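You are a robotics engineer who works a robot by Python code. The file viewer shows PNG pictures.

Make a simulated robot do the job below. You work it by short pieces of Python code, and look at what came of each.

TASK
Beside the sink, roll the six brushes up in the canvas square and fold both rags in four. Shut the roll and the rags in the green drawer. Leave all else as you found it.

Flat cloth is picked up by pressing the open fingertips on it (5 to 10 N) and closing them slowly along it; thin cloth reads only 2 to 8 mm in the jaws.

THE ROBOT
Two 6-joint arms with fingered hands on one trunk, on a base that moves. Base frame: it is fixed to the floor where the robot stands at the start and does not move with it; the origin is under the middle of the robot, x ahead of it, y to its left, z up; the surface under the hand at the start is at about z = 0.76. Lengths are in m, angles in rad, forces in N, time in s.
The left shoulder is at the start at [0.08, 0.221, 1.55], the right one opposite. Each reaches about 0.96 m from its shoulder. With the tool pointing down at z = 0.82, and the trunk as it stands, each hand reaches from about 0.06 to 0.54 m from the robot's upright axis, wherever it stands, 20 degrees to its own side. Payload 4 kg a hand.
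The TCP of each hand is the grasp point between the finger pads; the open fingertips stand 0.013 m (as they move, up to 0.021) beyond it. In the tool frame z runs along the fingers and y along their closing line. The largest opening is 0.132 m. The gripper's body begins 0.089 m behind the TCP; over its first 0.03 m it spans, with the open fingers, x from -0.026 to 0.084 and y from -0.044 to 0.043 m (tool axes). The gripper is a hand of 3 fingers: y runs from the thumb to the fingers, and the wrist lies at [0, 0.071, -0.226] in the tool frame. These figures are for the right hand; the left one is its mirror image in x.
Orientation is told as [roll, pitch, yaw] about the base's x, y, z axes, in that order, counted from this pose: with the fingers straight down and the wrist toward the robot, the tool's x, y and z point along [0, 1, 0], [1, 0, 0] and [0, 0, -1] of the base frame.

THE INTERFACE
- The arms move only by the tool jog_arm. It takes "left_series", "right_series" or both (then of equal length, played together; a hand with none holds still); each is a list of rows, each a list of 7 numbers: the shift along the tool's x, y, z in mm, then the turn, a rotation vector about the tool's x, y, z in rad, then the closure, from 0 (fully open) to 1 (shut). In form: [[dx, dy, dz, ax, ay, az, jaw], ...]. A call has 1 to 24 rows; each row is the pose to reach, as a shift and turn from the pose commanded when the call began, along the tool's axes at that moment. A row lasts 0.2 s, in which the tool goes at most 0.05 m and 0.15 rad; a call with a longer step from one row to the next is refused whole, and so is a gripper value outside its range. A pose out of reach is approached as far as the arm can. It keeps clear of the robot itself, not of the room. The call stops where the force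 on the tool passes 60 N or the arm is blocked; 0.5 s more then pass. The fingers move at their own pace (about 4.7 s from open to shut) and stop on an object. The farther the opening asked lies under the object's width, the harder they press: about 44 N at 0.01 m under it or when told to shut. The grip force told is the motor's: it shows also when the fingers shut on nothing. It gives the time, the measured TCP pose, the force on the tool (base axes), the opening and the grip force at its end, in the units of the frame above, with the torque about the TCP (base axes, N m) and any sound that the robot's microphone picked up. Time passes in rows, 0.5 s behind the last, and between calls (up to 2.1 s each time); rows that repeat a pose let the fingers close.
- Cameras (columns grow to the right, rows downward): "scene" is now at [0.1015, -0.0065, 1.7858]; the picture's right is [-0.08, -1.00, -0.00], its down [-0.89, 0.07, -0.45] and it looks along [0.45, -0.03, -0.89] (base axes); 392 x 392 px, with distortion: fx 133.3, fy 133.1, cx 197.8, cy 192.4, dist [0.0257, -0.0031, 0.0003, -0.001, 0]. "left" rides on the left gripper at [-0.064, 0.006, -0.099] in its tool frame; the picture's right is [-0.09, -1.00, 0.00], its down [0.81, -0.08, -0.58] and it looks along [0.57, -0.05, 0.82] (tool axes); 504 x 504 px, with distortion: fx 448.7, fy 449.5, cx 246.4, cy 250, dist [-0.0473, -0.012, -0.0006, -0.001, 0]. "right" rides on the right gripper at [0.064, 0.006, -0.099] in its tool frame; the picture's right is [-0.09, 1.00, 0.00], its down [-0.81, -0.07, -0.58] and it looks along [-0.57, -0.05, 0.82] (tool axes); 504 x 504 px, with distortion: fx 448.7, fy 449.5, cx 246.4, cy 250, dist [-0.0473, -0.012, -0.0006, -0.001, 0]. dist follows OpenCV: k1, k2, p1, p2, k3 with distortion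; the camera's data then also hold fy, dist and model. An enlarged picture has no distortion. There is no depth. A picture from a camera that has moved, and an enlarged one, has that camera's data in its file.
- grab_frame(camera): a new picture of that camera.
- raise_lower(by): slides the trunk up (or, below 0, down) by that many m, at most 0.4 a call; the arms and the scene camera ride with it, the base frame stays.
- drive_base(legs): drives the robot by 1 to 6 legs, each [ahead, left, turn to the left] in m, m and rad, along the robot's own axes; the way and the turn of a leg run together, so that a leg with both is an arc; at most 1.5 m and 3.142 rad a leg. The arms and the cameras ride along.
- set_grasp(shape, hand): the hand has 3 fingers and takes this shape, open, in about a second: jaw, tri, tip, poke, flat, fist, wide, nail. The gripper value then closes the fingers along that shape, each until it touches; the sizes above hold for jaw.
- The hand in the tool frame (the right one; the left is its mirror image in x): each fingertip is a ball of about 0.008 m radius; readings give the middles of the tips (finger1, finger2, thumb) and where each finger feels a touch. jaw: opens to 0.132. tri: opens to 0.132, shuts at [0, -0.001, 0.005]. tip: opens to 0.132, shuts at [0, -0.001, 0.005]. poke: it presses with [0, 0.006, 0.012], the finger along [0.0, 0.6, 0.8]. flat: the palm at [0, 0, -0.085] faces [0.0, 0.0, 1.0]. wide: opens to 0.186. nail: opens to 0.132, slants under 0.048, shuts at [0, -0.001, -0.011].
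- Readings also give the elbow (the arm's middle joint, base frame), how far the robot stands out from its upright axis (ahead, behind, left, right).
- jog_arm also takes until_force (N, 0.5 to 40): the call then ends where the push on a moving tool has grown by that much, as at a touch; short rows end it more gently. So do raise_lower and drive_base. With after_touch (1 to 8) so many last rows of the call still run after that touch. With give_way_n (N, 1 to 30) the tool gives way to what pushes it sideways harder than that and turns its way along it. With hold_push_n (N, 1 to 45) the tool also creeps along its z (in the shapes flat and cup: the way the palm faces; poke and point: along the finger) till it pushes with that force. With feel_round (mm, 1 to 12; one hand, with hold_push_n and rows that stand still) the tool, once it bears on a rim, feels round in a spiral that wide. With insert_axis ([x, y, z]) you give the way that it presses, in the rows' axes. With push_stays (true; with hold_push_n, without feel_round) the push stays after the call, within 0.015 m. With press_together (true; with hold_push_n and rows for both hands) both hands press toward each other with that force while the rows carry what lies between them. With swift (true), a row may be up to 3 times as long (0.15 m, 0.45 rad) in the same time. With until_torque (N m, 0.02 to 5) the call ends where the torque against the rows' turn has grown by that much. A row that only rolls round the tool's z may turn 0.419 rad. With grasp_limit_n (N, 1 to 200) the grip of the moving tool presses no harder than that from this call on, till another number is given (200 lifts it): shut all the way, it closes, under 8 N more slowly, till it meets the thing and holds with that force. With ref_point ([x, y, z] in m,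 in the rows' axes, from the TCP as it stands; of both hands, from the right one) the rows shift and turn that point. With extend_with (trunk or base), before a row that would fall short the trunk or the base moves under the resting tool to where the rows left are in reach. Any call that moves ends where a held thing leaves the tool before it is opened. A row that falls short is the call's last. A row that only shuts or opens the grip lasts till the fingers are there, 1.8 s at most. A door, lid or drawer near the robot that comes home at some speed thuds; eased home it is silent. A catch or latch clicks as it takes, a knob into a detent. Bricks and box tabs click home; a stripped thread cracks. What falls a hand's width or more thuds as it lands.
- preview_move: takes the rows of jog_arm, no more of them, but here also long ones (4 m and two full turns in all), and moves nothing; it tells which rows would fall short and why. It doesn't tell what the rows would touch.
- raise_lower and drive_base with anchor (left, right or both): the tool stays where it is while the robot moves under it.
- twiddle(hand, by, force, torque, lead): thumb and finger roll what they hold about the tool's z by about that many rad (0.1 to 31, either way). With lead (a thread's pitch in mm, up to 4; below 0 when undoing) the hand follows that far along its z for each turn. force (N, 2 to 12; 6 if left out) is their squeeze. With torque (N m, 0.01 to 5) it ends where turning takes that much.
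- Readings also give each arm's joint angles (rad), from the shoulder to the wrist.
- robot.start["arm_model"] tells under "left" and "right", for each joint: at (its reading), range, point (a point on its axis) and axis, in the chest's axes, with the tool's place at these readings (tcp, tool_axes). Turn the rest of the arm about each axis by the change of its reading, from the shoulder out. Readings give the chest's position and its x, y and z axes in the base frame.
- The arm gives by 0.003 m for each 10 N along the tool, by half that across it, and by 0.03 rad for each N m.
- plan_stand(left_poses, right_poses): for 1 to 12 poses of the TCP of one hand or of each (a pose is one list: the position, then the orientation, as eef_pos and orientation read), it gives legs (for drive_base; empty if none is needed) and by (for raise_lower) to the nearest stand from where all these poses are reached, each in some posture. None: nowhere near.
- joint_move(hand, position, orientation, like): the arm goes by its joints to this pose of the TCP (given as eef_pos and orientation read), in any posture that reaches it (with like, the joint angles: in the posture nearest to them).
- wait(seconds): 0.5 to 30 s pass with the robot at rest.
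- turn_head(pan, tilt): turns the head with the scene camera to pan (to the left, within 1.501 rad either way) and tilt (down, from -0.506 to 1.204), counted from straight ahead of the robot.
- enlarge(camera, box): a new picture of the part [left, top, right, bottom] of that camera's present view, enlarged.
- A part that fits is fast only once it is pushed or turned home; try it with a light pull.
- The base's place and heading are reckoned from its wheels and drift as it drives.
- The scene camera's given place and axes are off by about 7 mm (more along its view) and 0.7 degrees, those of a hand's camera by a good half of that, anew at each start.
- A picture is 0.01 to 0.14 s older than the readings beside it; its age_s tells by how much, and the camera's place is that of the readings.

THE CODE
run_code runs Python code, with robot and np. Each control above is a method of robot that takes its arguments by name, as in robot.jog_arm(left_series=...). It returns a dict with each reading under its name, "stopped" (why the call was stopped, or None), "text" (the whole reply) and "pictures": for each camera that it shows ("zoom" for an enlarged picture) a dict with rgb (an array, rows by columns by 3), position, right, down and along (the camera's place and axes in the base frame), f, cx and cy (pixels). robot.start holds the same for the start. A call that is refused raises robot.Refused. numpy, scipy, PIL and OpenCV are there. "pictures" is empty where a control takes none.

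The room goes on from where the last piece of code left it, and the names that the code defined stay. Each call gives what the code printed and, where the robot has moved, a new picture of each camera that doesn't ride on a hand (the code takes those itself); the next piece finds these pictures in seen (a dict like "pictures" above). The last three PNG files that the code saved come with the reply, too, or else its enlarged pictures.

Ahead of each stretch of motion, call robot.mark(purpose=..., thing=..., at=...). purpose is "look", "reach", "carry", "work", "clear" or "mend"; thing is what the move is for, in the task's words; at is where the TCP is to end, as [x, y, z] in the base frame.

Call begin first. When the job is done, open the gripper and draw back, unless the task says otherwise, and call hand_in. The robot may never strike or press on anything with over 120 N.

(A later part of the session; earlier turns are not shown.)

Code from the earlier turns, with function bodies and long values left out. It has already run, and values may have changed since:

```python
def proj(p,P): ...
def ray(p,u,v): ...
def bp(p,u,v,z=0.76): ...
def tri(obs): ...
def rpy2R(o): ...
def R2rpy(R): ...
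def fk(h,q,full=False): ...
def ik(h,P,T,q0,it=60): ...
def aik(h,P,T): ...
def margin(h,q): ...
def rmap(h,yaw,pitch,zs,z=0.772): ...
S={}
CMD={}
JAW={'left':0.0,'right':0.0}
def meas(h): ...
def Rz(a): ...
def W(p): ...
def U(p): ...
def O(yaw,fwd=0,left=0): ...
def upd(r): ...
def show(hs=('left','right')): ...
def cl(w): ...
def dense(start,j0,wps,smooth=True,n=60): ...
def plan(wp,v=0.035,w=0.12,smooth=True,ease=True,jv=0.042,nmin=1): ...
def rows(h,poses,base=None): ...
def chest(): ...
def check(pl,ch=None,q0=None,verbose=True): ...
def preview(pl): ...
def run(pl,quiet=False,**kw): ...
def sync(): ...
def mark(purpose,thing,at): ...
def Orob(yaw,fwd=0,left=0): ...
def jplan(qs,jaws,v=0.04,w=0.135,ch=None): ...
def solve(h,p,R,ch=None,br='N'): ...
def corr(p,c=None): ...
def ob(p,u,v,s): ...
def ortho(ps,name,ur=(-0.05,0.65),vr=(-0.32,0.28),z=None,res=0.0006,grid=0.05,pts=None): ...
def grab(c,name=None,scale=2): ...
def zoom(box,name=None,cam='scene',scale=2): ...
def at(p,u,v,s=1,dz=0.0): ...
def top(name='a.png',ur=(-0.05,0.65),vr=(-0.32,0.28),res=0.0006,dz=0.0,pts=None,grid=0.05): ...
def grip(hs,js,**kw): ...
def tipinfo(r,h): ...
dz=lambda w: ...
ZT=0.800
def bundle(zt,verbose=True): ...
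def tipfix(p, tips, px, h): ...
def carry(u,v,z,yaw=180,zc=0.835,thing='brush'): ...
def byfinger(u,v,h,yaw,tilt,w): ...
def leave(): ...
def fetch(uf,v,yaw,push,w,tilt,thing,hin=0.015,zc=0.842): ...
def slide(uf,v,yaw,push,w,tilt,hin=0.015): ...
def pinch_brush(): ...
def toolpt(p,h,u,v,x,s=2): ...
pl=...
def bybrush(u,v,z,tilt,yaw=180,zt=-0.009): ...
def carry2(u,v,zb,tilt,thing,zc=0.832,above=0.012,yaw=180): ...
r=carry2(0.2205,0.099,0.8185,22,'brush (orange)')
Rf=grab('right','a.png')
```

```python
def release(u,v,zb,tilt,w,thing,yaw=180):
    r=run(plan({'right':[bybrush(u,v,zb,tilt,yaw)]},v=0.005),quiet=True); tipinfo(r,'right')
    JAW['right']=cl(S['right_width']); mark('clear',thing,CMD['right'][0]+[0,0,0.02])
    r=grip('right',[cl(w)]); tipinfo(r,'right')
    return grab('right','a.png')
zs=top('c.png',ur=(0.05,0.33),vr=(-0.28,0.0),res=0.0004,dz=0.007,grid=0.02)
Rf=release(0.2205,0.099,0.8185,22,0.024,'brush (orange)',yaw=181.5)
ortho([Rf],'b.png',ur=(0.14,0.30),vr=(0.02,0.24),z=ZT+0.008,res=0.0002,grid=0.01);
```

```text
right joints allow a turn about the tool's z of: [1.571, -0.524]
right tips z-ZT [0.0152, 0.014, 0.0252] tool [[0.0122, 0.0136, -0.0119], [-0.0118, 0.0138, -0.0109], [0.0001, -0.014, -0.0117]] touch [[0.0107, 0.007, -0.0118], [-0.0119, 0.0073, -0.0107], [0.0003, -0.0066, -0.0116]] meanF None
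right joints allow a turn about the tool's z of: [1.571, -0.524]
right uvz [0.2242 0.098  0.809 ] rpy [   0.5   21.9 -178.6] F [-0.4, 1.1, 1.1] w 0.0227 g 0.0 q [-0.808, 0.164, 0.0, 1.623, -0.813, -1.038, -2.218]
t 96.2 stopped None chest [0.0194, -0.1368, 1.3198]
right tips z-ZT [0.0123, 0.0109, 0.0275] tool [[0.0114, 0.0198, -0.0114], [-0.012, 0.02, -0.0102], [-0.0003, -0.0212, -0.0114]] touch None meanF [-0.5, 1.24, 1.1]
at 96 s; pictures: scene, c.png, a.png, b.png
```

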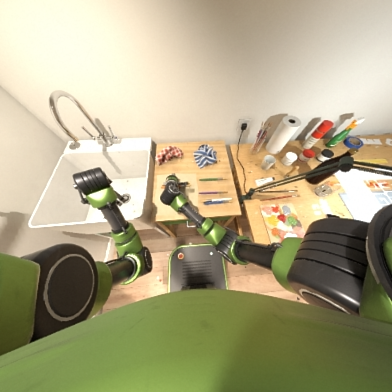

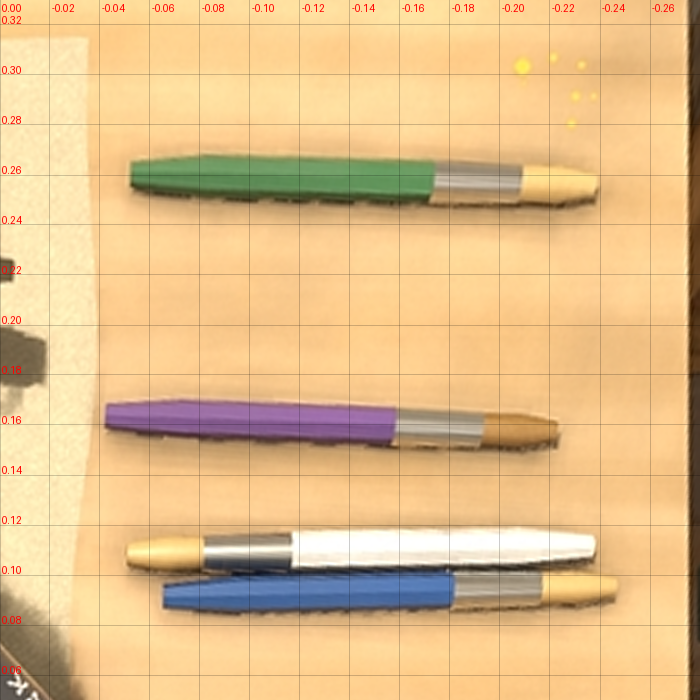

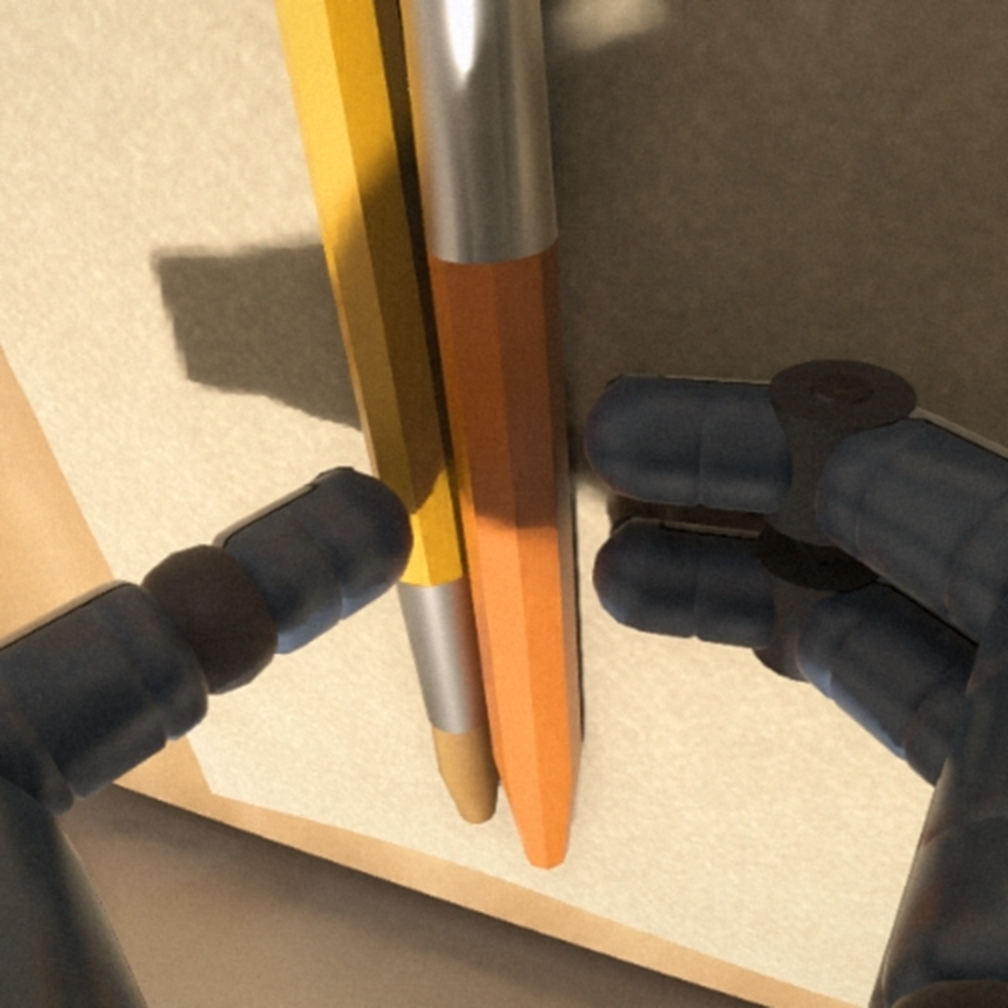

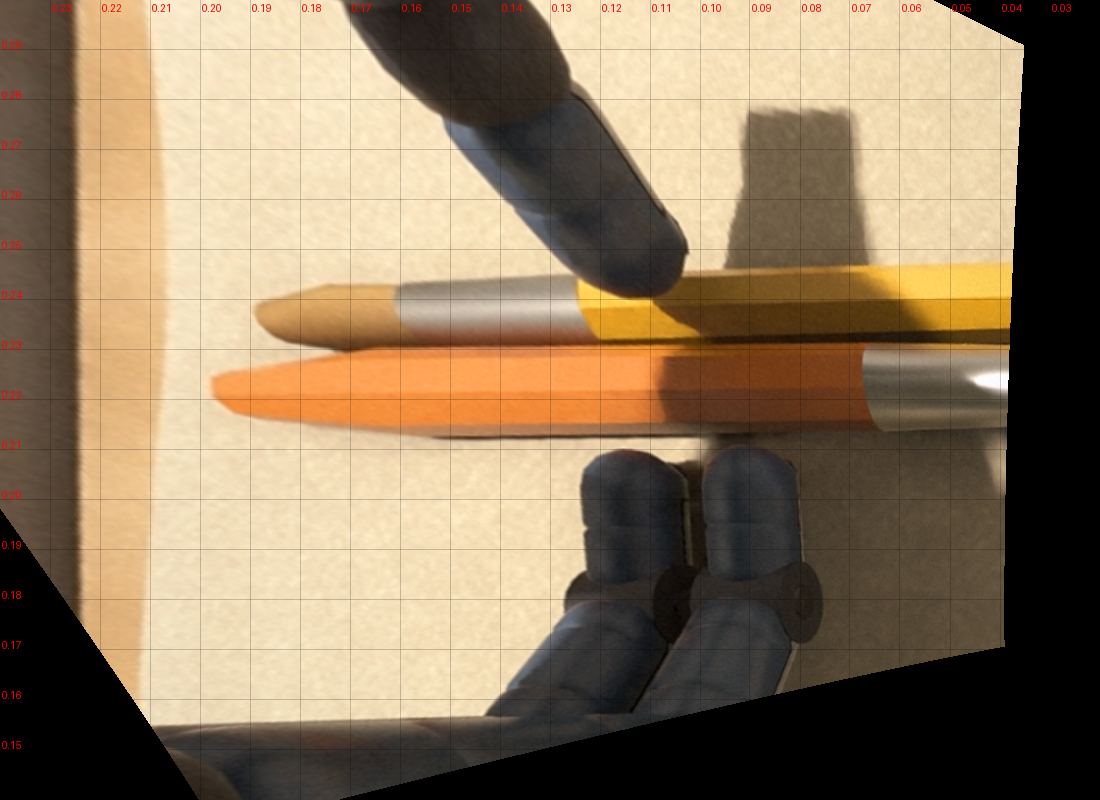

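```python
def goto_brush(u,v,yaw,w,thing,zc=0.84,z=0.819):
    mark('reach',thing,W([u,v,0.798]))
    p=U(CMD['right'][0]); d=np.array([u,v,0])-p
    pl=plan({'right':[(W([p[0]-0.002,p[1],p[2]+0.02]),),(W([p[0]+0.2*d[0],p[1]+0.2*d[1],max(zc,p[2]+0.03)]),),(W([p[0]+0.88*d[0],p[1]+0.88*d[1],zc-0.005]),O(yaw),cl(w)),(W([u,v,z]),)]},v=0.035)
    check(pl); run(pl); return grab('right')
def down_pinch(u,v,yaw,f=3,vv=0.004):
    r=run(plan({'right':[(W([u,v,0.814]),O(yaw)),(W([u,v,0.791]),)]},v=vv,ease=False),until_force=f); tipinfo(r,'right')
    grab('right','a.png')
    if meas('right')[0][2]>0.7996: print('too high, not closing'); return False
    r=grip('right',[1,1],grasp_limit_n=5,hold_push_n=3); tipinfo(r,'right'); return True
Rf=goto_brush(0.2585,-0.145,178.5,0.027,'brush (green)')
ortho([Rf],'c.png',ur=(0.2,0.32),vr=(-0.22,-0.02),z=ZT+0.008,res=0.00025,grid=0.01,pts=[U(meas('right')[0])]);
if down_pinch(0.2585,-0.145,178.5):
    r=carry2(0.2040,0.092,0.8215,24,'brush (green)',yaw=180.5)
    Rf=grab('right','b.png')
```

```text
right 9 rows; maxerr 0.0000 bad [] maxdq 0.13 minmargin 0.06 qend [-0.18  0.16  0.    1.78 -0.14 -1.26 -2.94] elbow zmin 0.95
right joints allow a turn about the tool's z of: [1.571, 0.0]
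right uvz [ 0.2586 -0.1461  0.8177] rpy [-1.000e-01  0.000e+00  1.785e+02] F [-0.1, 0.8, 0.0] w 0.0269 g 0.1 q [-0.187, 0.15, 0.0, 1.794, -0.138, -1.257, -2.936]
t 99.0 stopped None chest [0.0198, -0.1375, 1.3198]
right joints allow a turn about the tool's z of: [1.571, 0.0] | stopped in row 7 (right hand): the force on the tool changed by as much as was asked; the commanded pose now lies on the row's line, as far along as the tool got
right uvz [ 0.2586 -0.1449  0.7983] rpy [-1.000e-01  1.000e-01  1.784e+02] F [0.0, -0.5, 0.2] w 0.0272 g 0.2 q [-0.188, 0.138, 0.0, 1.751, -0.143, -1.203, -2.925]
t 101.0 stopped stopped in row 7 (right hand): the force on the tool changed by as much as was asked; the commanded pose now lies on the row's line, as far along as the tool got chest [0.0199, -0.1375, 1.3197]
right tips z-ZT [0.0087, 0.0084, 0.0108] tool [[0.0123, 0.0205, -0.0105], [-0.0118, 0.021, -0.0101], [0.0002, -0.0228, -0.0125]] touch [None, None, [0.0015, -0.0215, -0.0007]] meanF None
right joints allow a turn about the tool's z of: [1.571, 0.0]
right uvz [ 0.2587 -0.1453  0.798 ] rpy [-1.000e-01  2.000e-01  1.784e+02] F [0.5, -1.0, 4.2] w 0.0102 g 4.7 q [-0.188, 0.138, 0.0, 1.751, -0.143, -1.199, -2.925]
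t 102.9 stopped None chest [0.0194, -0.1376, 1.3198]
right tips z-ZT [0.0093, 0.0093, 0.0107] tool [[0.0123, 0.0129, -0.0114], [-0.013, 0.0128, -0.0113], [-0.0005, -0.0136, -0.0126]] touch [[0.0126, 0.0073, -0.0106], [-0.0108, 0.0074, -0.0111], [-0.0008, -0.0077, -0.0091]] meanF [0.38, -0.59, 4.09]
right 13 rows; maxerr 0.0001 bad [] maxdq 0.12 minmargin 0.06 qend [-0.83  0.12  0.    1.71 -0.85 -1.07 -2.2 ] elbow zmin 0.95
!! off right 0.1707 0.313
right joints allow a turn about the tool's z of: [1.396, -0.175] | stopped in row 7 (right hand): the held thing left the tool; the commanded pose is now the measured one
right uvz [ 0.2436 -0.0748  0.8315] rpy [1.00e-01 6.10e+00 1.79e+02] F [-0.3, 0.2, 0.6] w 0.0 g 5.6 q [-0.377, 0.11, 0.0, 1.861, -0.298, -1.218, -2.759]
t 104.8 stopped stopped in row 7 (right hand): the held thing left the tool; the commanded pose is now the measured one chest [0.0199, -0.1375, 1.3198]
right tips z-ZT [0.0418, 0.0428, 0.0442] tool [[0.0122, 0.0057, -0.0109], [-0.0122, 0.0058, -0.012], [0.0004, -0.0061, -0.0121]] touch None meanF None
at 105 s; pictures: scene, c.png, a.png, b.png
```

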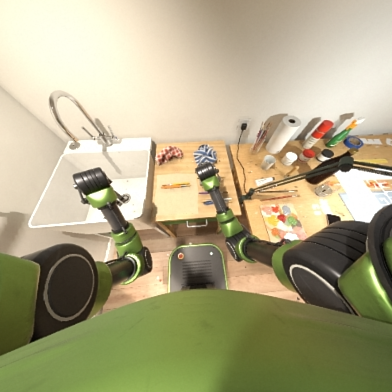

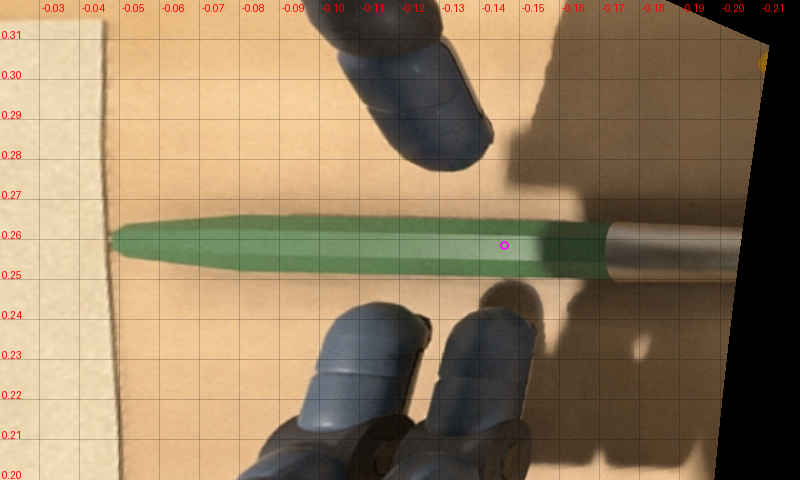

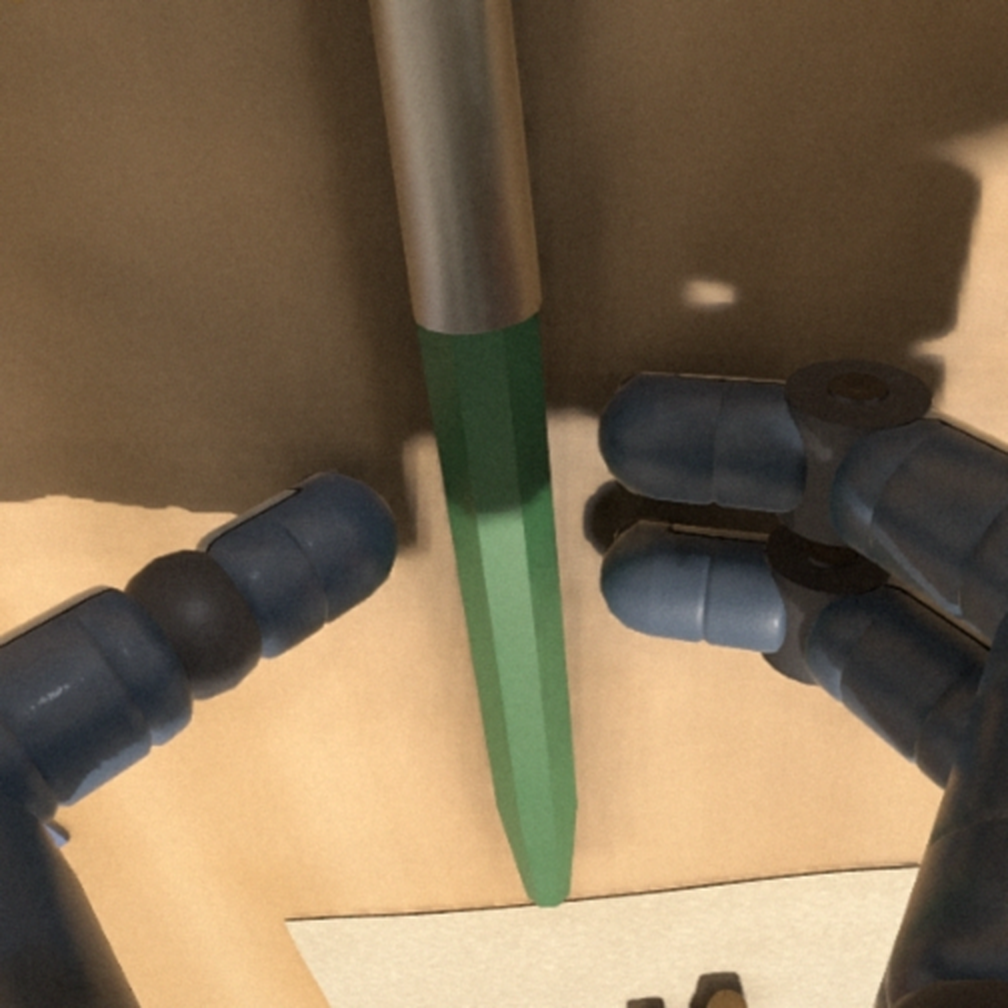

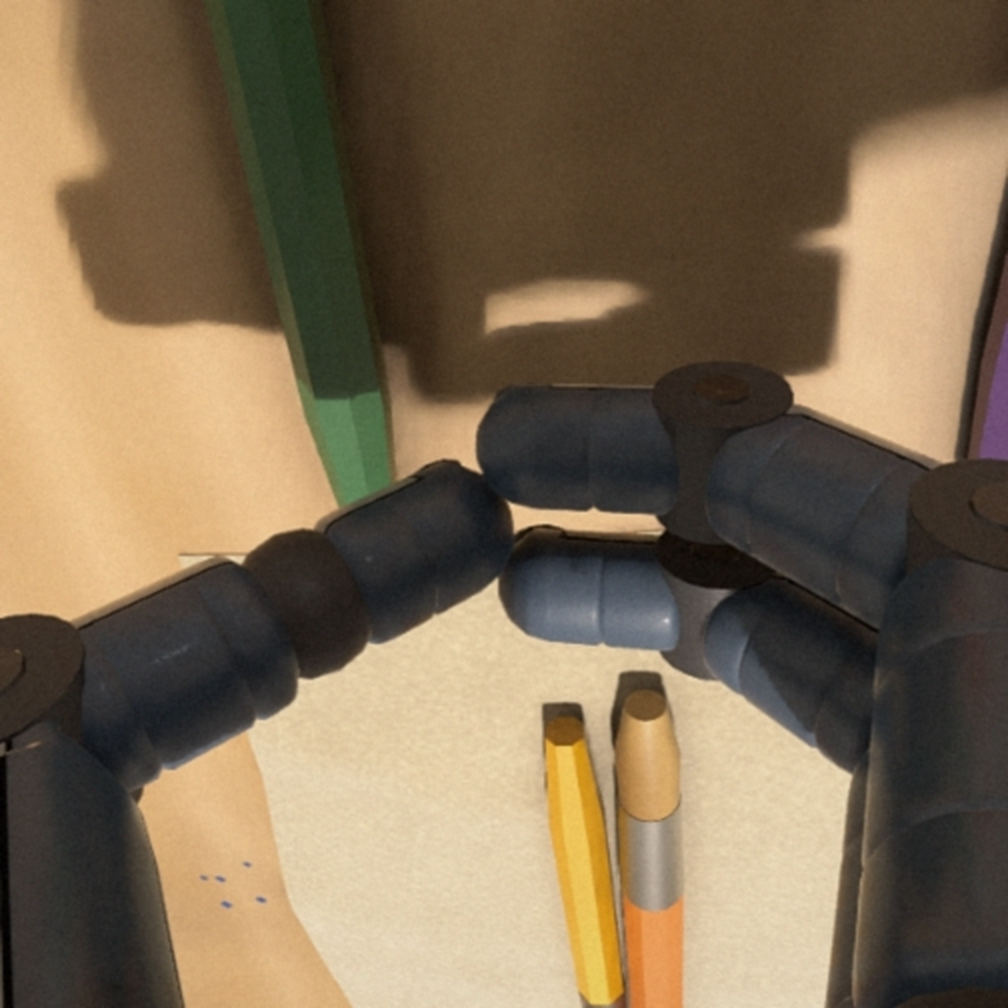

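```python
JAW['right']=1.0
mark('mend','brush (green)',W([0.27,-0.145,0.798]))
Rf=grab('right'); print(at(Rf,262,0,2,0.007),at(Rf,360,470,2,0.007))
a,b=at(Rf,262,0,2,0.007),at(Rf,360,470,2,0.007); sl=(a[0]-b[0])/(a[1]-b[1]); ug=a[0]+sl*(-0.143-a[1]); yg=180-np.degrees(np.arctan(sl)); print(ug,yg)
pl=plan({'right':[(W([ug-0.003,-0.135,0.828]),O(min(yg,180)),cl(0.022)),(W([ug,-0.143,0.819]),None,cl(0.026))]},v=0.025); check(pl); run(pl)
Rf=grab('right')
ortho([Rf],'c.png',ur=(0.21,0.33),vr=(-0.22,-0.02),z=ZT+0.007,res=0.0002,grid=0.01,pts=[U(meas('right')[0])]);
```

```text
[ 0.27094246 -0.13560977  0.807     ] [ 0.27275921 -0.05990175  0.807     ]
0.2707651143620917 178.62534698078505
right 6 rows; maxerr 0.0001 bad [] maxdq 0.05 minmargin 0.06 qend [-0.19  0.19  0.    1.74 -0.14 -1.25 -2.94] elbow zmin 0.95
right joints allow a turn about the tool's z of: [1.571, 0.0]
right uvz [ 0.2702 -0.1434  0.8189] rpy [ -0.2   0.2 178.7] F [-0.5, 0.4, 0.1] w 0.0256 g 0.1 q [-0.187, 0.18, 0.0, 1.759, -0.136, -1.248, -2.939]
t 106.6 stopped None chest [0.0198, -0.1375, 1.3198]
at 107 s; pictures: scene, c.png
```

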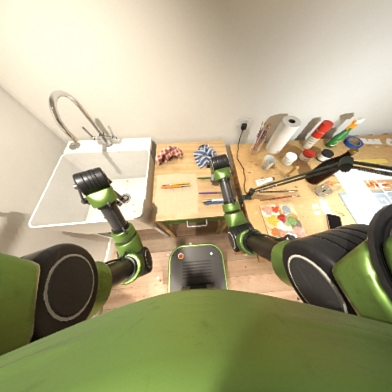

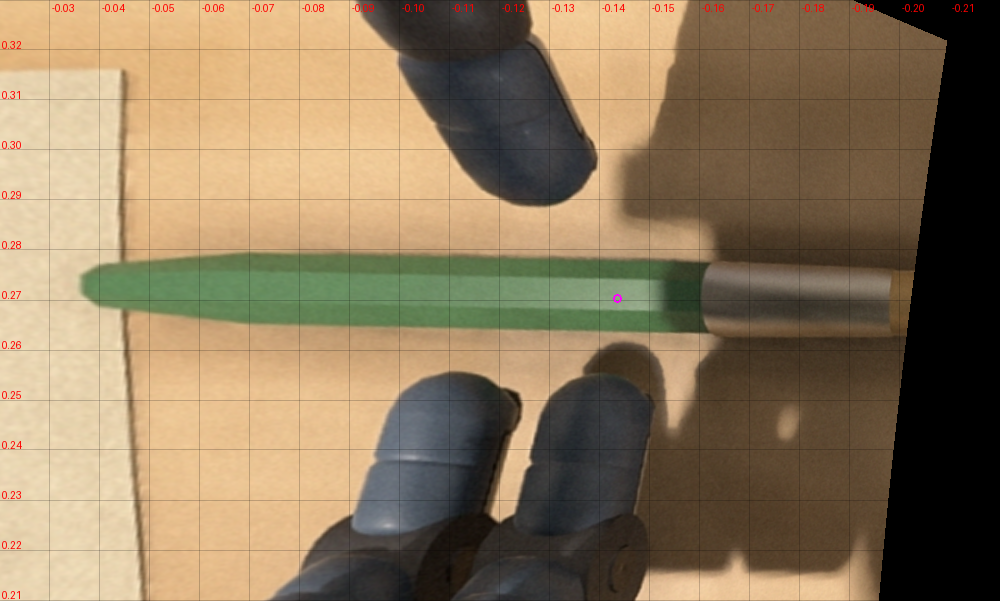

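```python
r=run(plan({'right':[(W([0.2715,-0.133,0.812]),O(178.7)),(W([0.2715,-0.133,0.791]),)]},v=0.004,ease=False),until_force=4); tipinfo(r,'right')
r=grip('right',[1,1],grasp_limit_n=5,hold_push_n=6); tipinfo(r,'right')
grab('right','a.png')
mark('carry','brush (green)',W([0.208,0.092,0.812]))
p=U(CMD['right'][0])
r=run({'right':[(W(p+[0,0,d]),CMD['right'][1],1.0) for d in (0.003,0.008,0.015)]}); tipinfo(r,'right')
grab('right','b.png');
```

```text
right joints allow a turn about the tool's z of: [1.571, 0.0] | stopped in row 9 (right hand): the force on the tool changed by as much as was asked; the commanded pose now lies on the row's line, as far along as the tool got
right uvz [ 0.2719 -0.1328  0.7981] rpy [ -0.2   0.3 178.6] F [-0.4, -0.3, 1.0] w 0.0259 g 0.1 q [-0.209, 0.176, 0.0, 1.703, -0.157, -1.19, -2.906]
t 109.1 stopped stopped in row 9 (right hand): the force on the tool changed by as much as was asked; the commanded pose now lies on the row's line, as far along as the tool got chest [0.02, -0.1375, 1.3197]
right tips z-ZT [0.0074, 0.0089, 0.0099] tool [[0.0116, 0.0216, -0.0095], [-0.0124, 0.0211, -0.0109], [0.0005, -0.0223, -0.0117]] touch [None, None, [0.0018, -0.0215, -0.0011]] meanF None
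right joints allow a turn about the tool's z of: [1.571, 0.0]
right uvz [ 0.2721 -0.1328  0.7974] rpy [ -0.2   0.2 178.7] F [1.1, 0.4, 5.4] w 0.0109 g 5.0 q [-0.209, 0.176, 0.0, 1.698, -0.155, -1.187, -2.906]
t 111.2 stopped None chest [0.0194, -0.1374, 1.3198]
right tips z-ZT [0.0087, 0.0075, 0.0097] tool [[0.0126, 0.0137, -0.0114], [-0.0123, 0.012, -0.0101], [0.0003, -0.0143, -0.0122]] touch [[0.0107, 0.0068, -0.0105], [-0.0118, 0.008, -0.0113], [0.0, -0.0088, -0.0085]] meanF [0.53, -0.05, 4.88]
right joints allow a turn about the tool's z of: [1.571, 0.0]
right uvz [ 0.271  -0.1332  0.8092] rpy [-2.000e-01 -1.000e-01  1.787e+02] F [-0.2, 0.7, -0.8] w 0.0106 g 5.4 q [-0.208, 0.183, 0.0, 1.726, -0.152, -1.227, -2.913]
t 112.3 stopped None chest [0.0198, -0.1374, 1.3198]
right tips z-ZT [0.0206, 0.0194, 0.0206] tool [[0.0126, 0.0137, -0.0114], [-0.0123, 0.012, -0.0101], [0.0005, -0.0139, -0.0114]] touch [[0.0114, 0.0063, -0.0112], [-0.0127, 0.0073, -0.0116], [0.0003, -0.0073, -0.0116]] meanF None
at 112 s; pictures: scene, a.png, b.png
```

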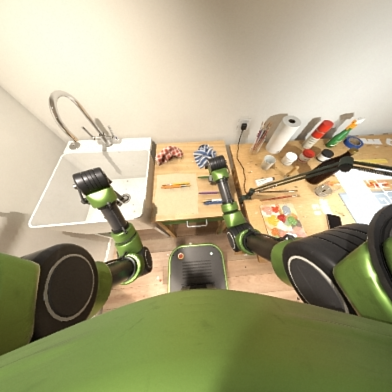

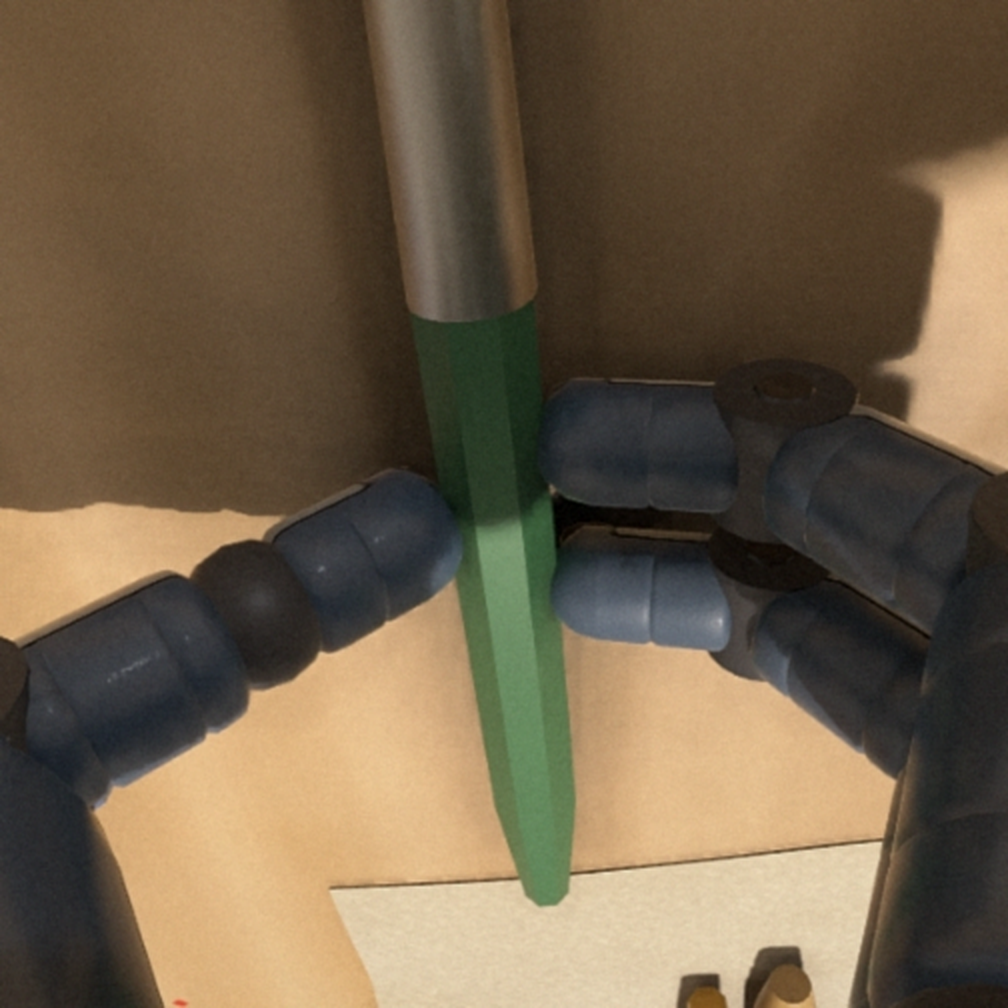

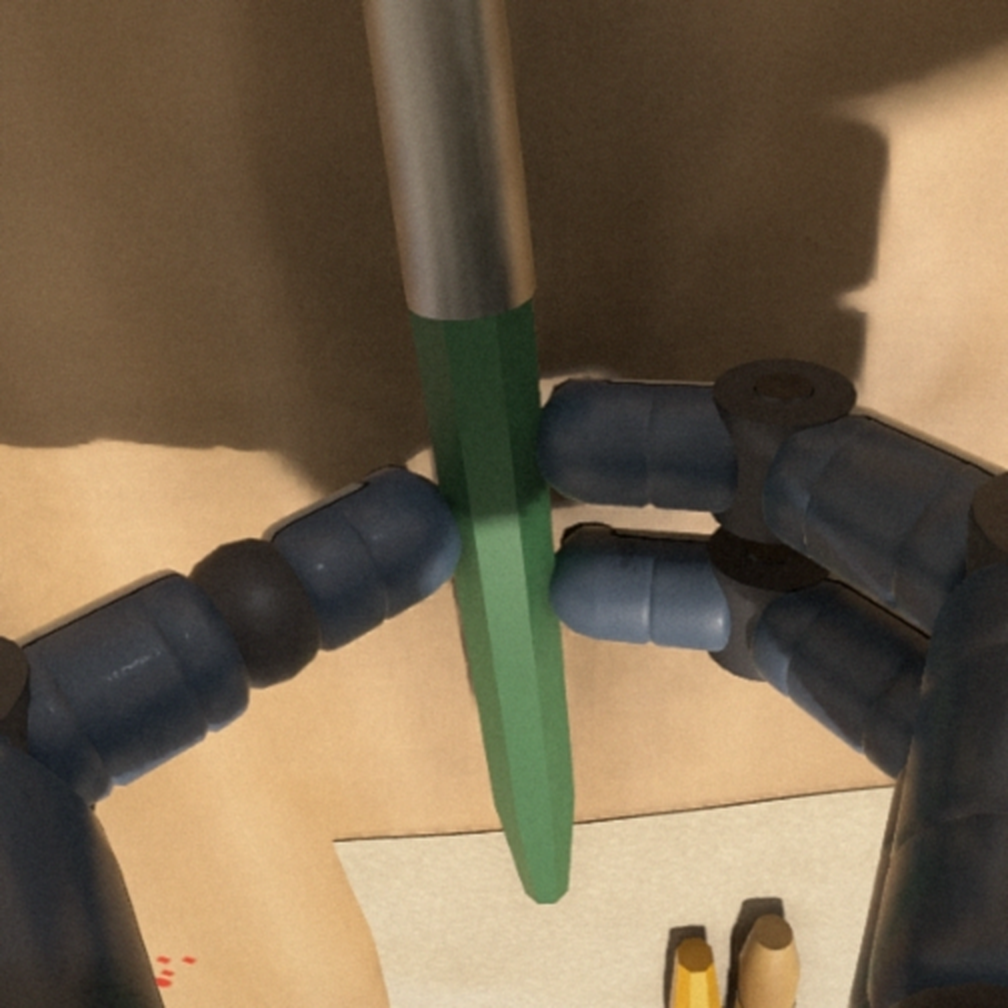

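```python
def carry3(u,v,zb,tilt,thing,zc=0.832,above=0.010,yaw=180):
    e=bybrush(u,v,zb+above,tilt,yaw); p=U(CMD['right'][0]); d=U(e[0])-p
    pl=plan({'right':[(W([p[0]+0.12*d[0],p[1]+0.08*d[1],zc-0.003]),),(W([p[0]+0.9*d[0],p[1]+0.85*d[1],max(zc,e[0][2]+0.003)]),e[1]),e]},v=0.028)
    check(pl); r=run(pl); tipinfo(r,'right'); return r
r=carry3(0.2042,0.091,0.8215,24,'brush (green)',yaw=180.3)
if not r['stopped']:
    zs=top('c.png',ur=(0.05,0.33),vr=(-0.28,0.0),res=0.0004,dz=0.007,grid=0.02)
    Rf=release(0.2042,0.091,0.8205,24,0.023,'brush (green)',yaw=180.3)
    ortho([Rf],'b.png',ur=(0.14,0.30),vr=(0.02,0.24),z=ZT+0.008,res=0.0002,grid=0.01);
```

```text
right 10 rows; maxerr 0.0000 bad [] maxdq 0.11 minmargin 0.10 qend [-0.83  0.12  0.    1.7  -0.85 -1.07 -2.2 ] elbow zmin 0.95
right joints allow a turn about the tool's z of: [1.571, -0.524]
right uvz [0.2071 0.0914 0.8219] rpy [   0.    23.9 -179.7] F [-0.6, 1.1, 0.2] w 0.0106 g 4.9 q [-0.84, 0.113, 0.0, 1.71, -0.855, -1.072, -2.19]
t 114.8 stopped None chest [0.0193, -0.137, 1.3198]
right tips z-ZT [0.0268, 0.0263, 0.038] tool [[0.0126, 0.0137, -0.0114], [-0.0123, 0.012, -0.0101], [0.0005, -0.0139, -0.0114]] touch [[0.0107, 0.0069, -0.0112], [-0.0113, 0.0077, -0.0111], [-0.0006, -0.0071, -0.0125]] meanF None
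right joints allow a turn about the tool's z of: [1.571, -0.524]
right tips z-ZT [0.016, 0.0155, 0.0272] tool [[0.0126, 0.0137, -0.0114], [-0.0123, 0.012, -0.0101], [0.0005, -0.0139, -0.0114]] touch [[0.0108, 0.0072, -0.0115], [-0.0126, 0.0073, -0.0119], [0.0001, -0.0065, -0.0123]] meanF None
right joints allow a turn about the tool's z of: [1.571, -0.524]
right uvz [0.2067 0.09   0.8112] rpy [   0.    23.9 -179.7] F [-0.4, 1.5, 0.8] w 0.0218 g 0.1 q [-0.838, 0.106, 0.0, 1.688, -0.866, -1.051, -2.168]
t 118.0 stopped None chest [0.0193, -0.1369, 1.3198]
right tips z-ZT [0.0128, 0.0135, 0.0299] tool [[0.0119, 0.0182, -0.0098], [-0.0117, 0.0191, -0.011], [0.0006, -0.0198, -0.0117]] touch None meanF [-0.65, 1.44, 0.64]
at 118 s; pictures: scene, c.png, a.png, b.png
```

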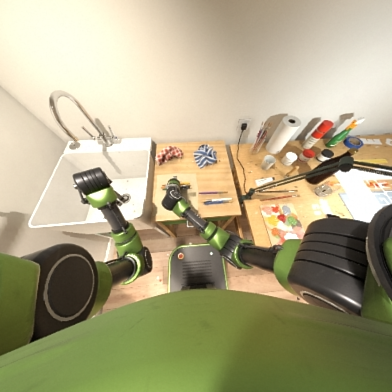

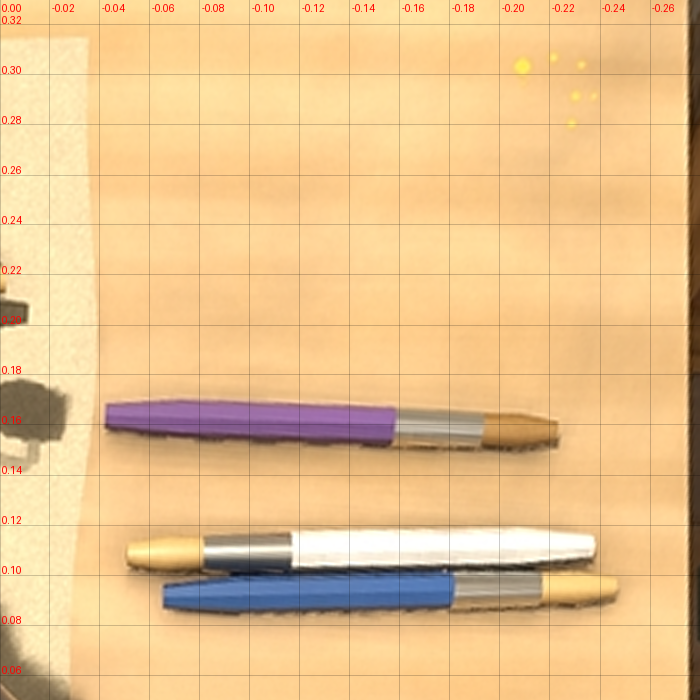

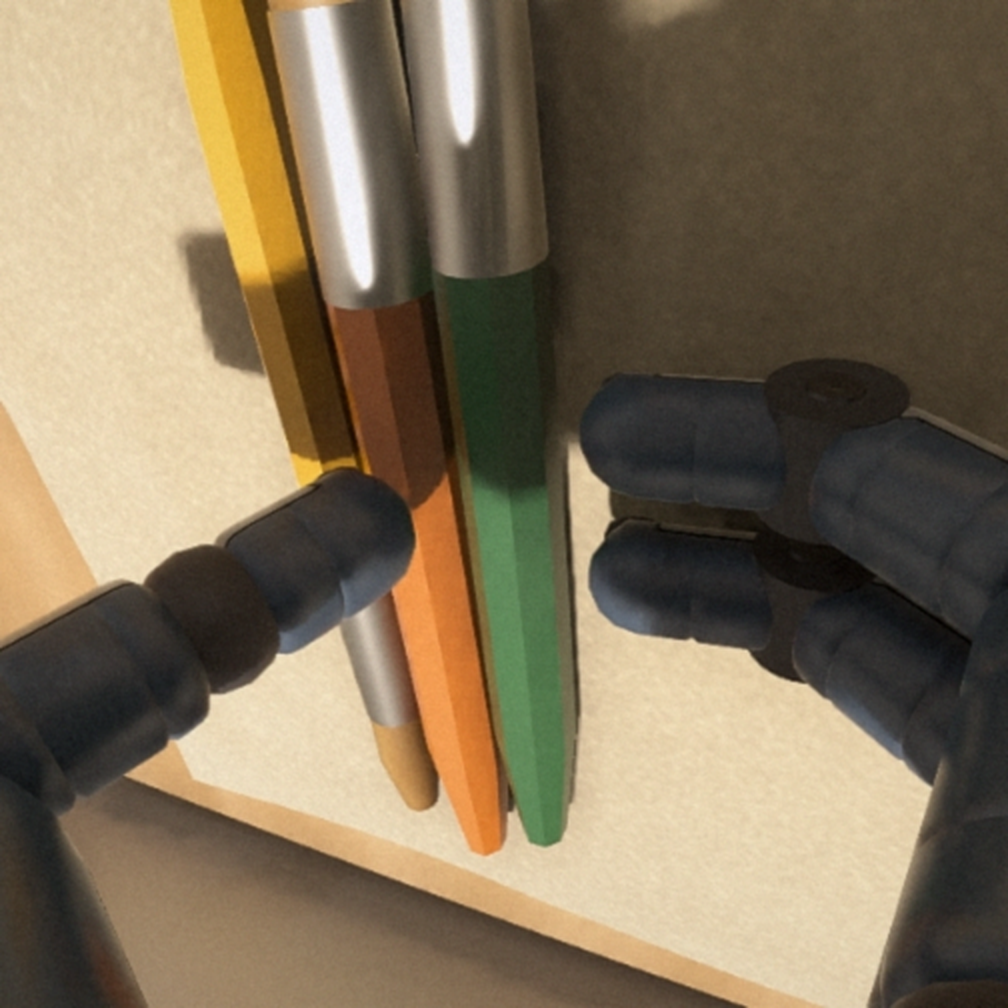

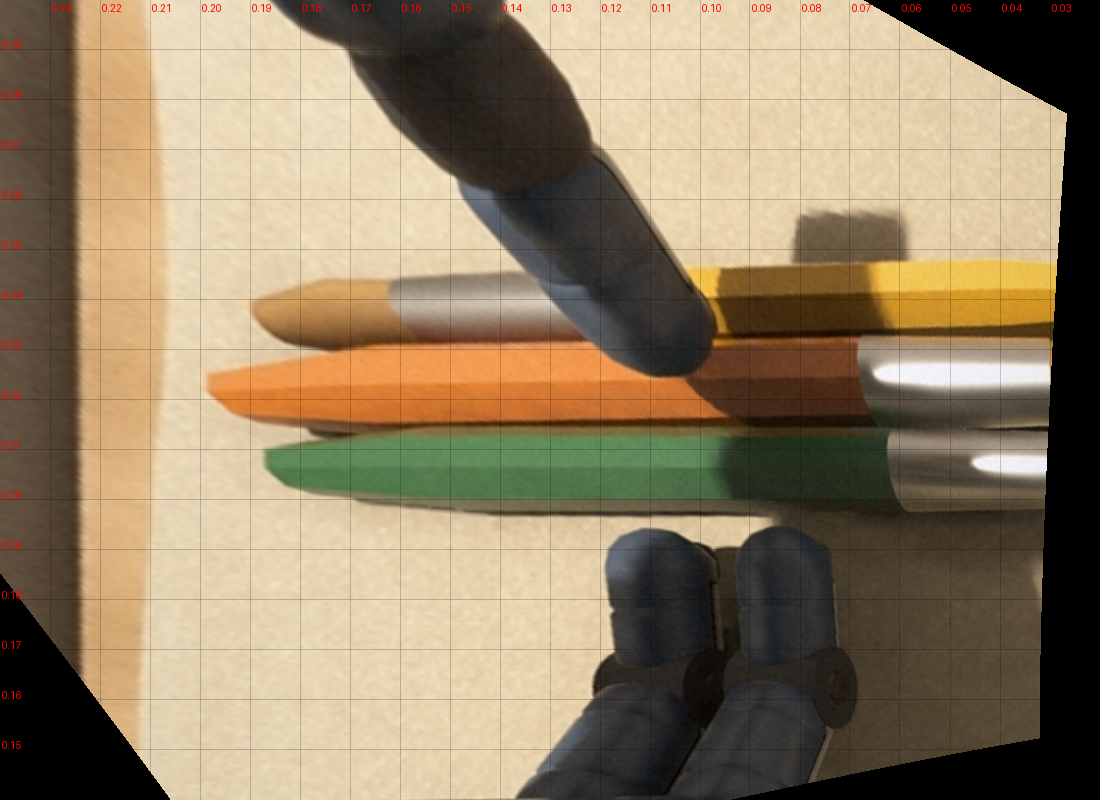

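```python
def down_pinch(u,v,yaw,f=4,vv=0.004):
    r=run(plan({'right':[(W([u,v,0.813]),O(yaw)),(W([u,v,0.791]),)]},v=vv,ease=False),until_force=f); tipinfo(r,'right')
    grab('right','a.png')
    if meas('right')[0][2]>0.7994: print('too high, not closing'); return False
    r=grip('right',[1,1],grasp_limit_n=5,hold_push_n=6); tipinfo(r,'right'); return True
def lift_check(thing,to):
    mark('carry',thing,to); p=U(CMD['right'][0])
    r=run({'right':[(W(p+[0,0,d]),CMD['right'][1],1.0) for d in (0.003,0.008,0.016)]}); tipinfo(r,'right'); grab('right','b.png')
    return not r['stopped'] and S['right_width']>0.007
Rf=goto_brush(0.166,-0.132,178,0.024,'brush (purple)')
ortho([Rf],'c.png',ur=(0.08,0.22),vr=(-0.22,-0.02),z=ZT+0.007,res=0.00025,grid=0.01,pts=[U(meas('right')[0])]);
if down_pinch(0.1665,-0.132,178): print(lift_check('brush (purple)',W([0.231,0.091,0.819])))
```

```text
right 9 rows; maxerr 0.0000 bad [] maxdq 0.13 minmargin 0.15 qend [-0.27 -0.07  0.    2.04 -0.2  -1.31 -2.85] elbow zmin 0.94
right joints allow a turn about the tool's z of: [1.396, 0.0]
right uvz [ 0.1654 -0.1321  0.8169] rpy [0.000e+00 1.000e-01 1.779e+02] F [-0.3, 0.2, -0.3] w 0.0221 g 0.1 q [-0.279, -0.077, 0.0, 2.053, -0.206, -1.304, -2.845]
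t 121.1 stopped None chest [0.0193, -0.1376, 1.3198]
right joints allow a turn about the tool's z of: [1.396, 0.0] | stopped in row 8 (right hand): the force on the tool changed by as much as was asked; the commanded pose now lies on the row's line, as far along as the tool got
right uvz [ 0.1661 -0.1321  0.7983] rpy [  0.    0.2 177.9] F [-0.3, 0.0, 0.8] w 0.0234 g 0.1 q [-0.279, -0.089, 0.0, 2.009, -0.209, -1.248, -2.833]
t 123.2 stopped stopped in row 8 (right hand): the force on the tool changed by as much as was asked; the commanded pose now lies on the row's line, as far along as the tool got chest [0.0194, -0.1375, 1.3197]
right tips z-ZT [0.0081, 0.0092, 0.0102] tool [[0.0122, 0.02, -0.0099], [-0.0117, 0.0191, -0.011], [-0.0001, -0.0211, -0.0118]] touch [None, None, [0.001, -0.02, -0.001]] meanF None
right joints allow a turn about the tool's z of: [1.396, 0.0]
right uvz [ 0.1664 -0.1322  0.7974] rpy [-1.000e-01  3.000e-01  1.778e+02] F [-0.4, -0.7, 5.4] w 0.0096 g 4.7 q [-0.279, -0.089, 0.0, 2.005, -0.211, -1.243, -2.831]
t 125.1 stopped None chest [0.0188, -0.1376, 1.3198]
right tips z-ZT [0.0084, 0.0088, 0.0106] tool [[0.012, 0.0126, -0.0111], [-0.0116, 0.0122, -0.0114], [0.0, -0.0131, -0.0131]] touch [[0.0117, 0.0071, -0.009], [-0.0111, 0.0072, -0.0098], [0.0007, -0.0085, -0.0077]] meanF [-0.14, -0.56, 5.22]
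right joints allow a turn about the tool's z of: [1.396, 0.0]
right uvz [ 0.1655 -0.1321  0.8104] rpy [0.000e+00 1.000e-01 1.779e+02] F [0.0, 0.4, -1.2] w 0.007 g 5.4 q [-0.279, -0.08, 0.0, 2.037, -0.208, -1.285, -2.84]
t 126.3 stopped None chest [0.0194, -0.1375, 1.3198]
right tips z-ZT [0.0211, 0.0218, 0.0225] tool [[0.0115, 0.0107, -0.0107], [-0.0116, 0.0122, -0.0114], [0.0001, -0.0124, -0.0121]] touch [[0.0104, 0.006, -0.005], [-0.0124, 0.006, -0.0052], [0.0009, -0.0055, -0.0093]] meanF None
False
at 126 s; pictures: scene, c.png, a.png, b.png
```

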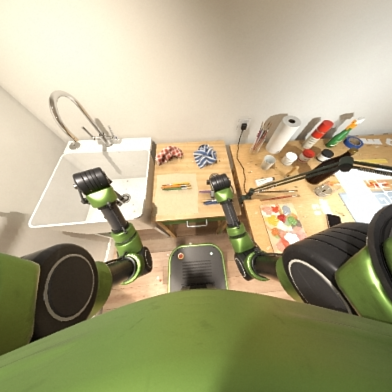

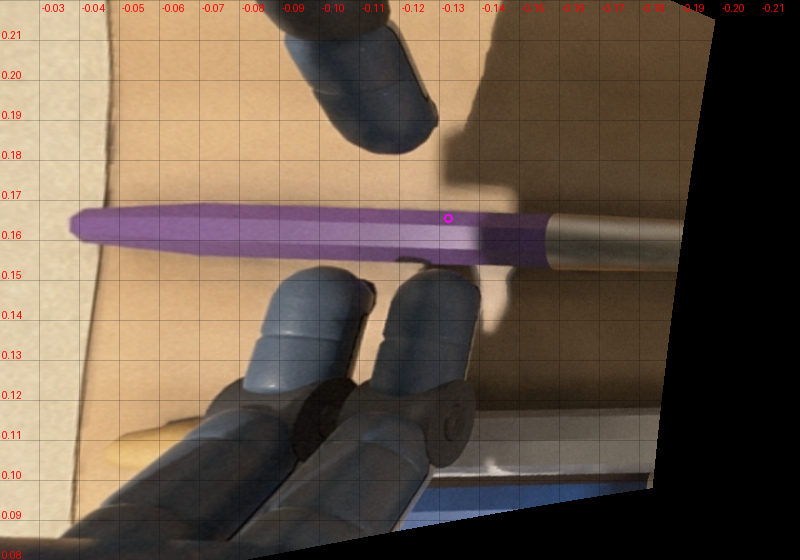

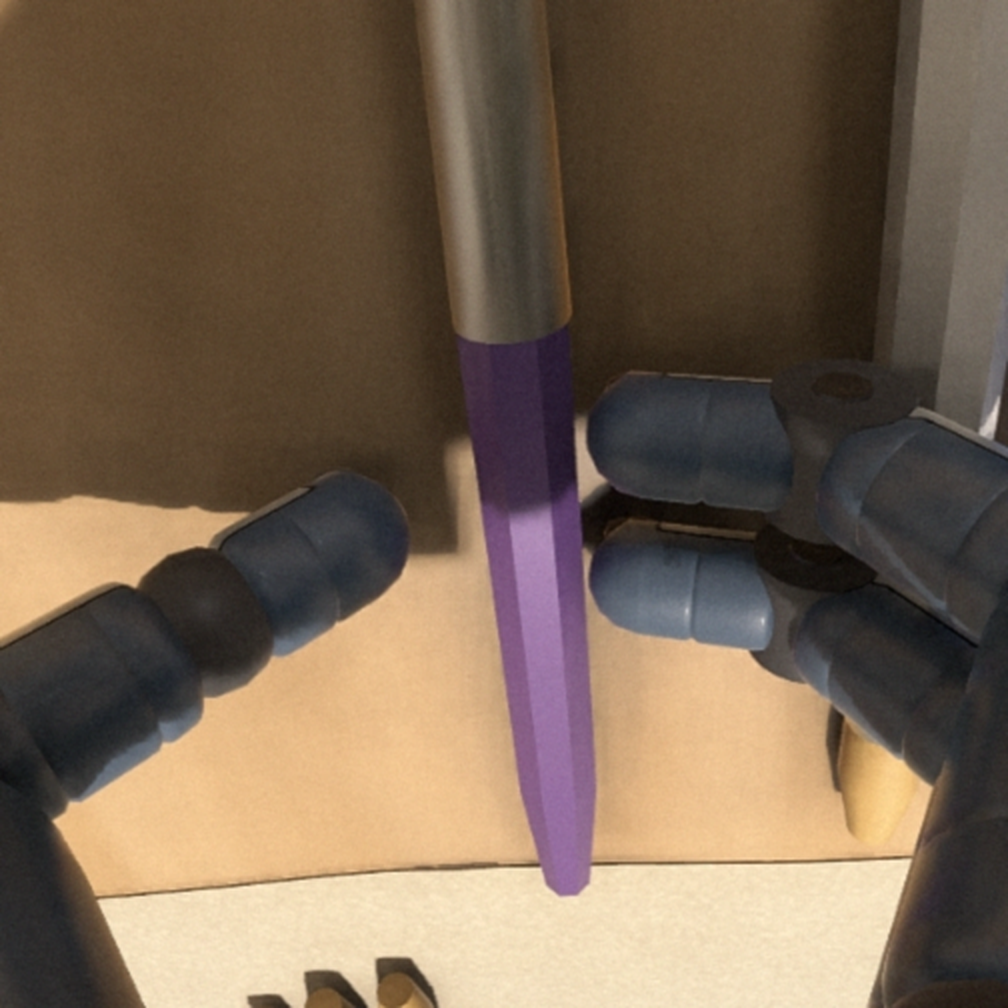

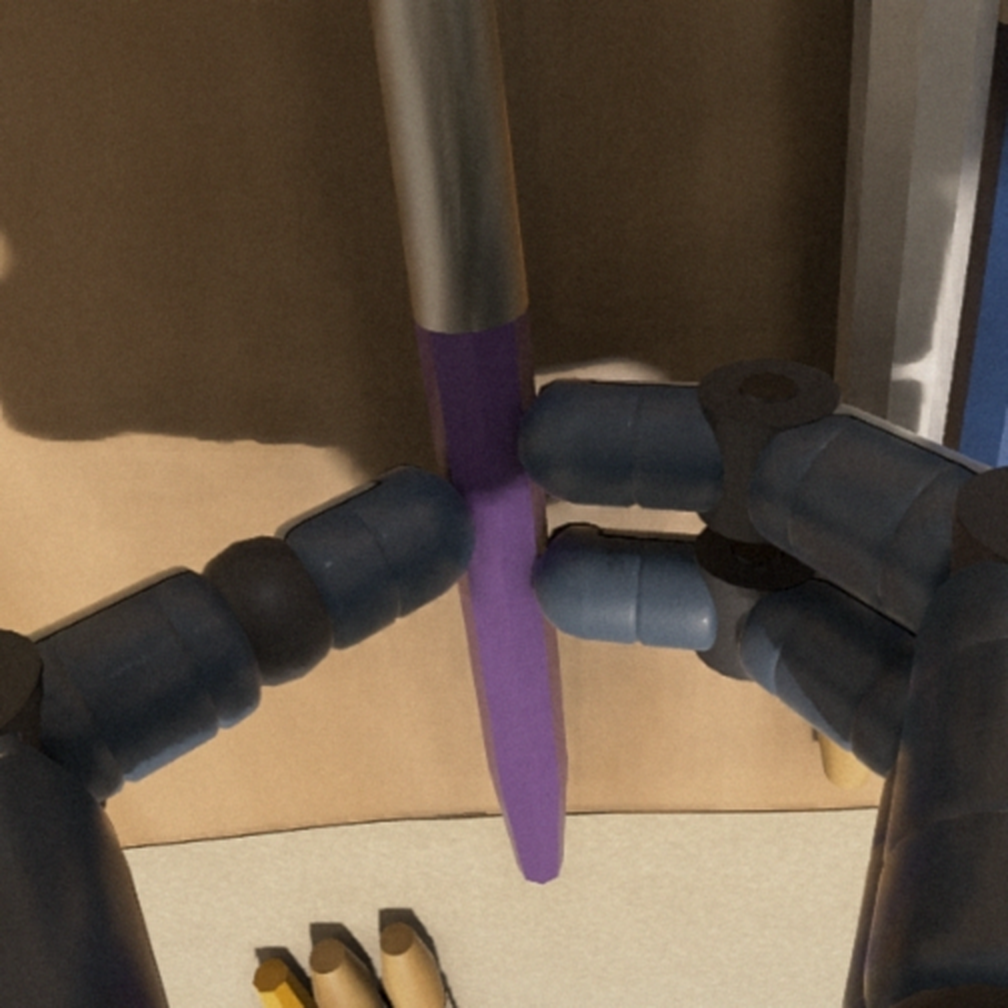

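```python
r=upd(robot.wait(seconds=1.0)); show('right'); tipinfo(r,'right'); grab('right','a.png');
```

```text
right uvz [ 0.1656 -0.1321  0.8104] rpy [0.000e+00 1.000e-01 1.779e+02] F [0.0, 0.4, -1.0] w 0.007 g 5.2 q [-0.279, -0.08, 0.0, 2.037, -0.208, -1.285, -2.84]
t 127.3 stopped None chest [0.0193, -0.1376, 1.3198]
right tips z-ZT [0.0211, 0.0214, 0.0225] tool [[0.0115, 0.0107, -0.0107], [-0.0119, 0.0114, -0.011], [0.0001, -0.0124, -0.0121]] touch [[0.0122, 0.0054, -0.0052], [-0.0112, 0.0068, -0.0055], [0.0004, -0.0059, -0.0098]] meanF [0.05, 0.3, -1.08]
at 127 s; pictures: scene, a.png
```

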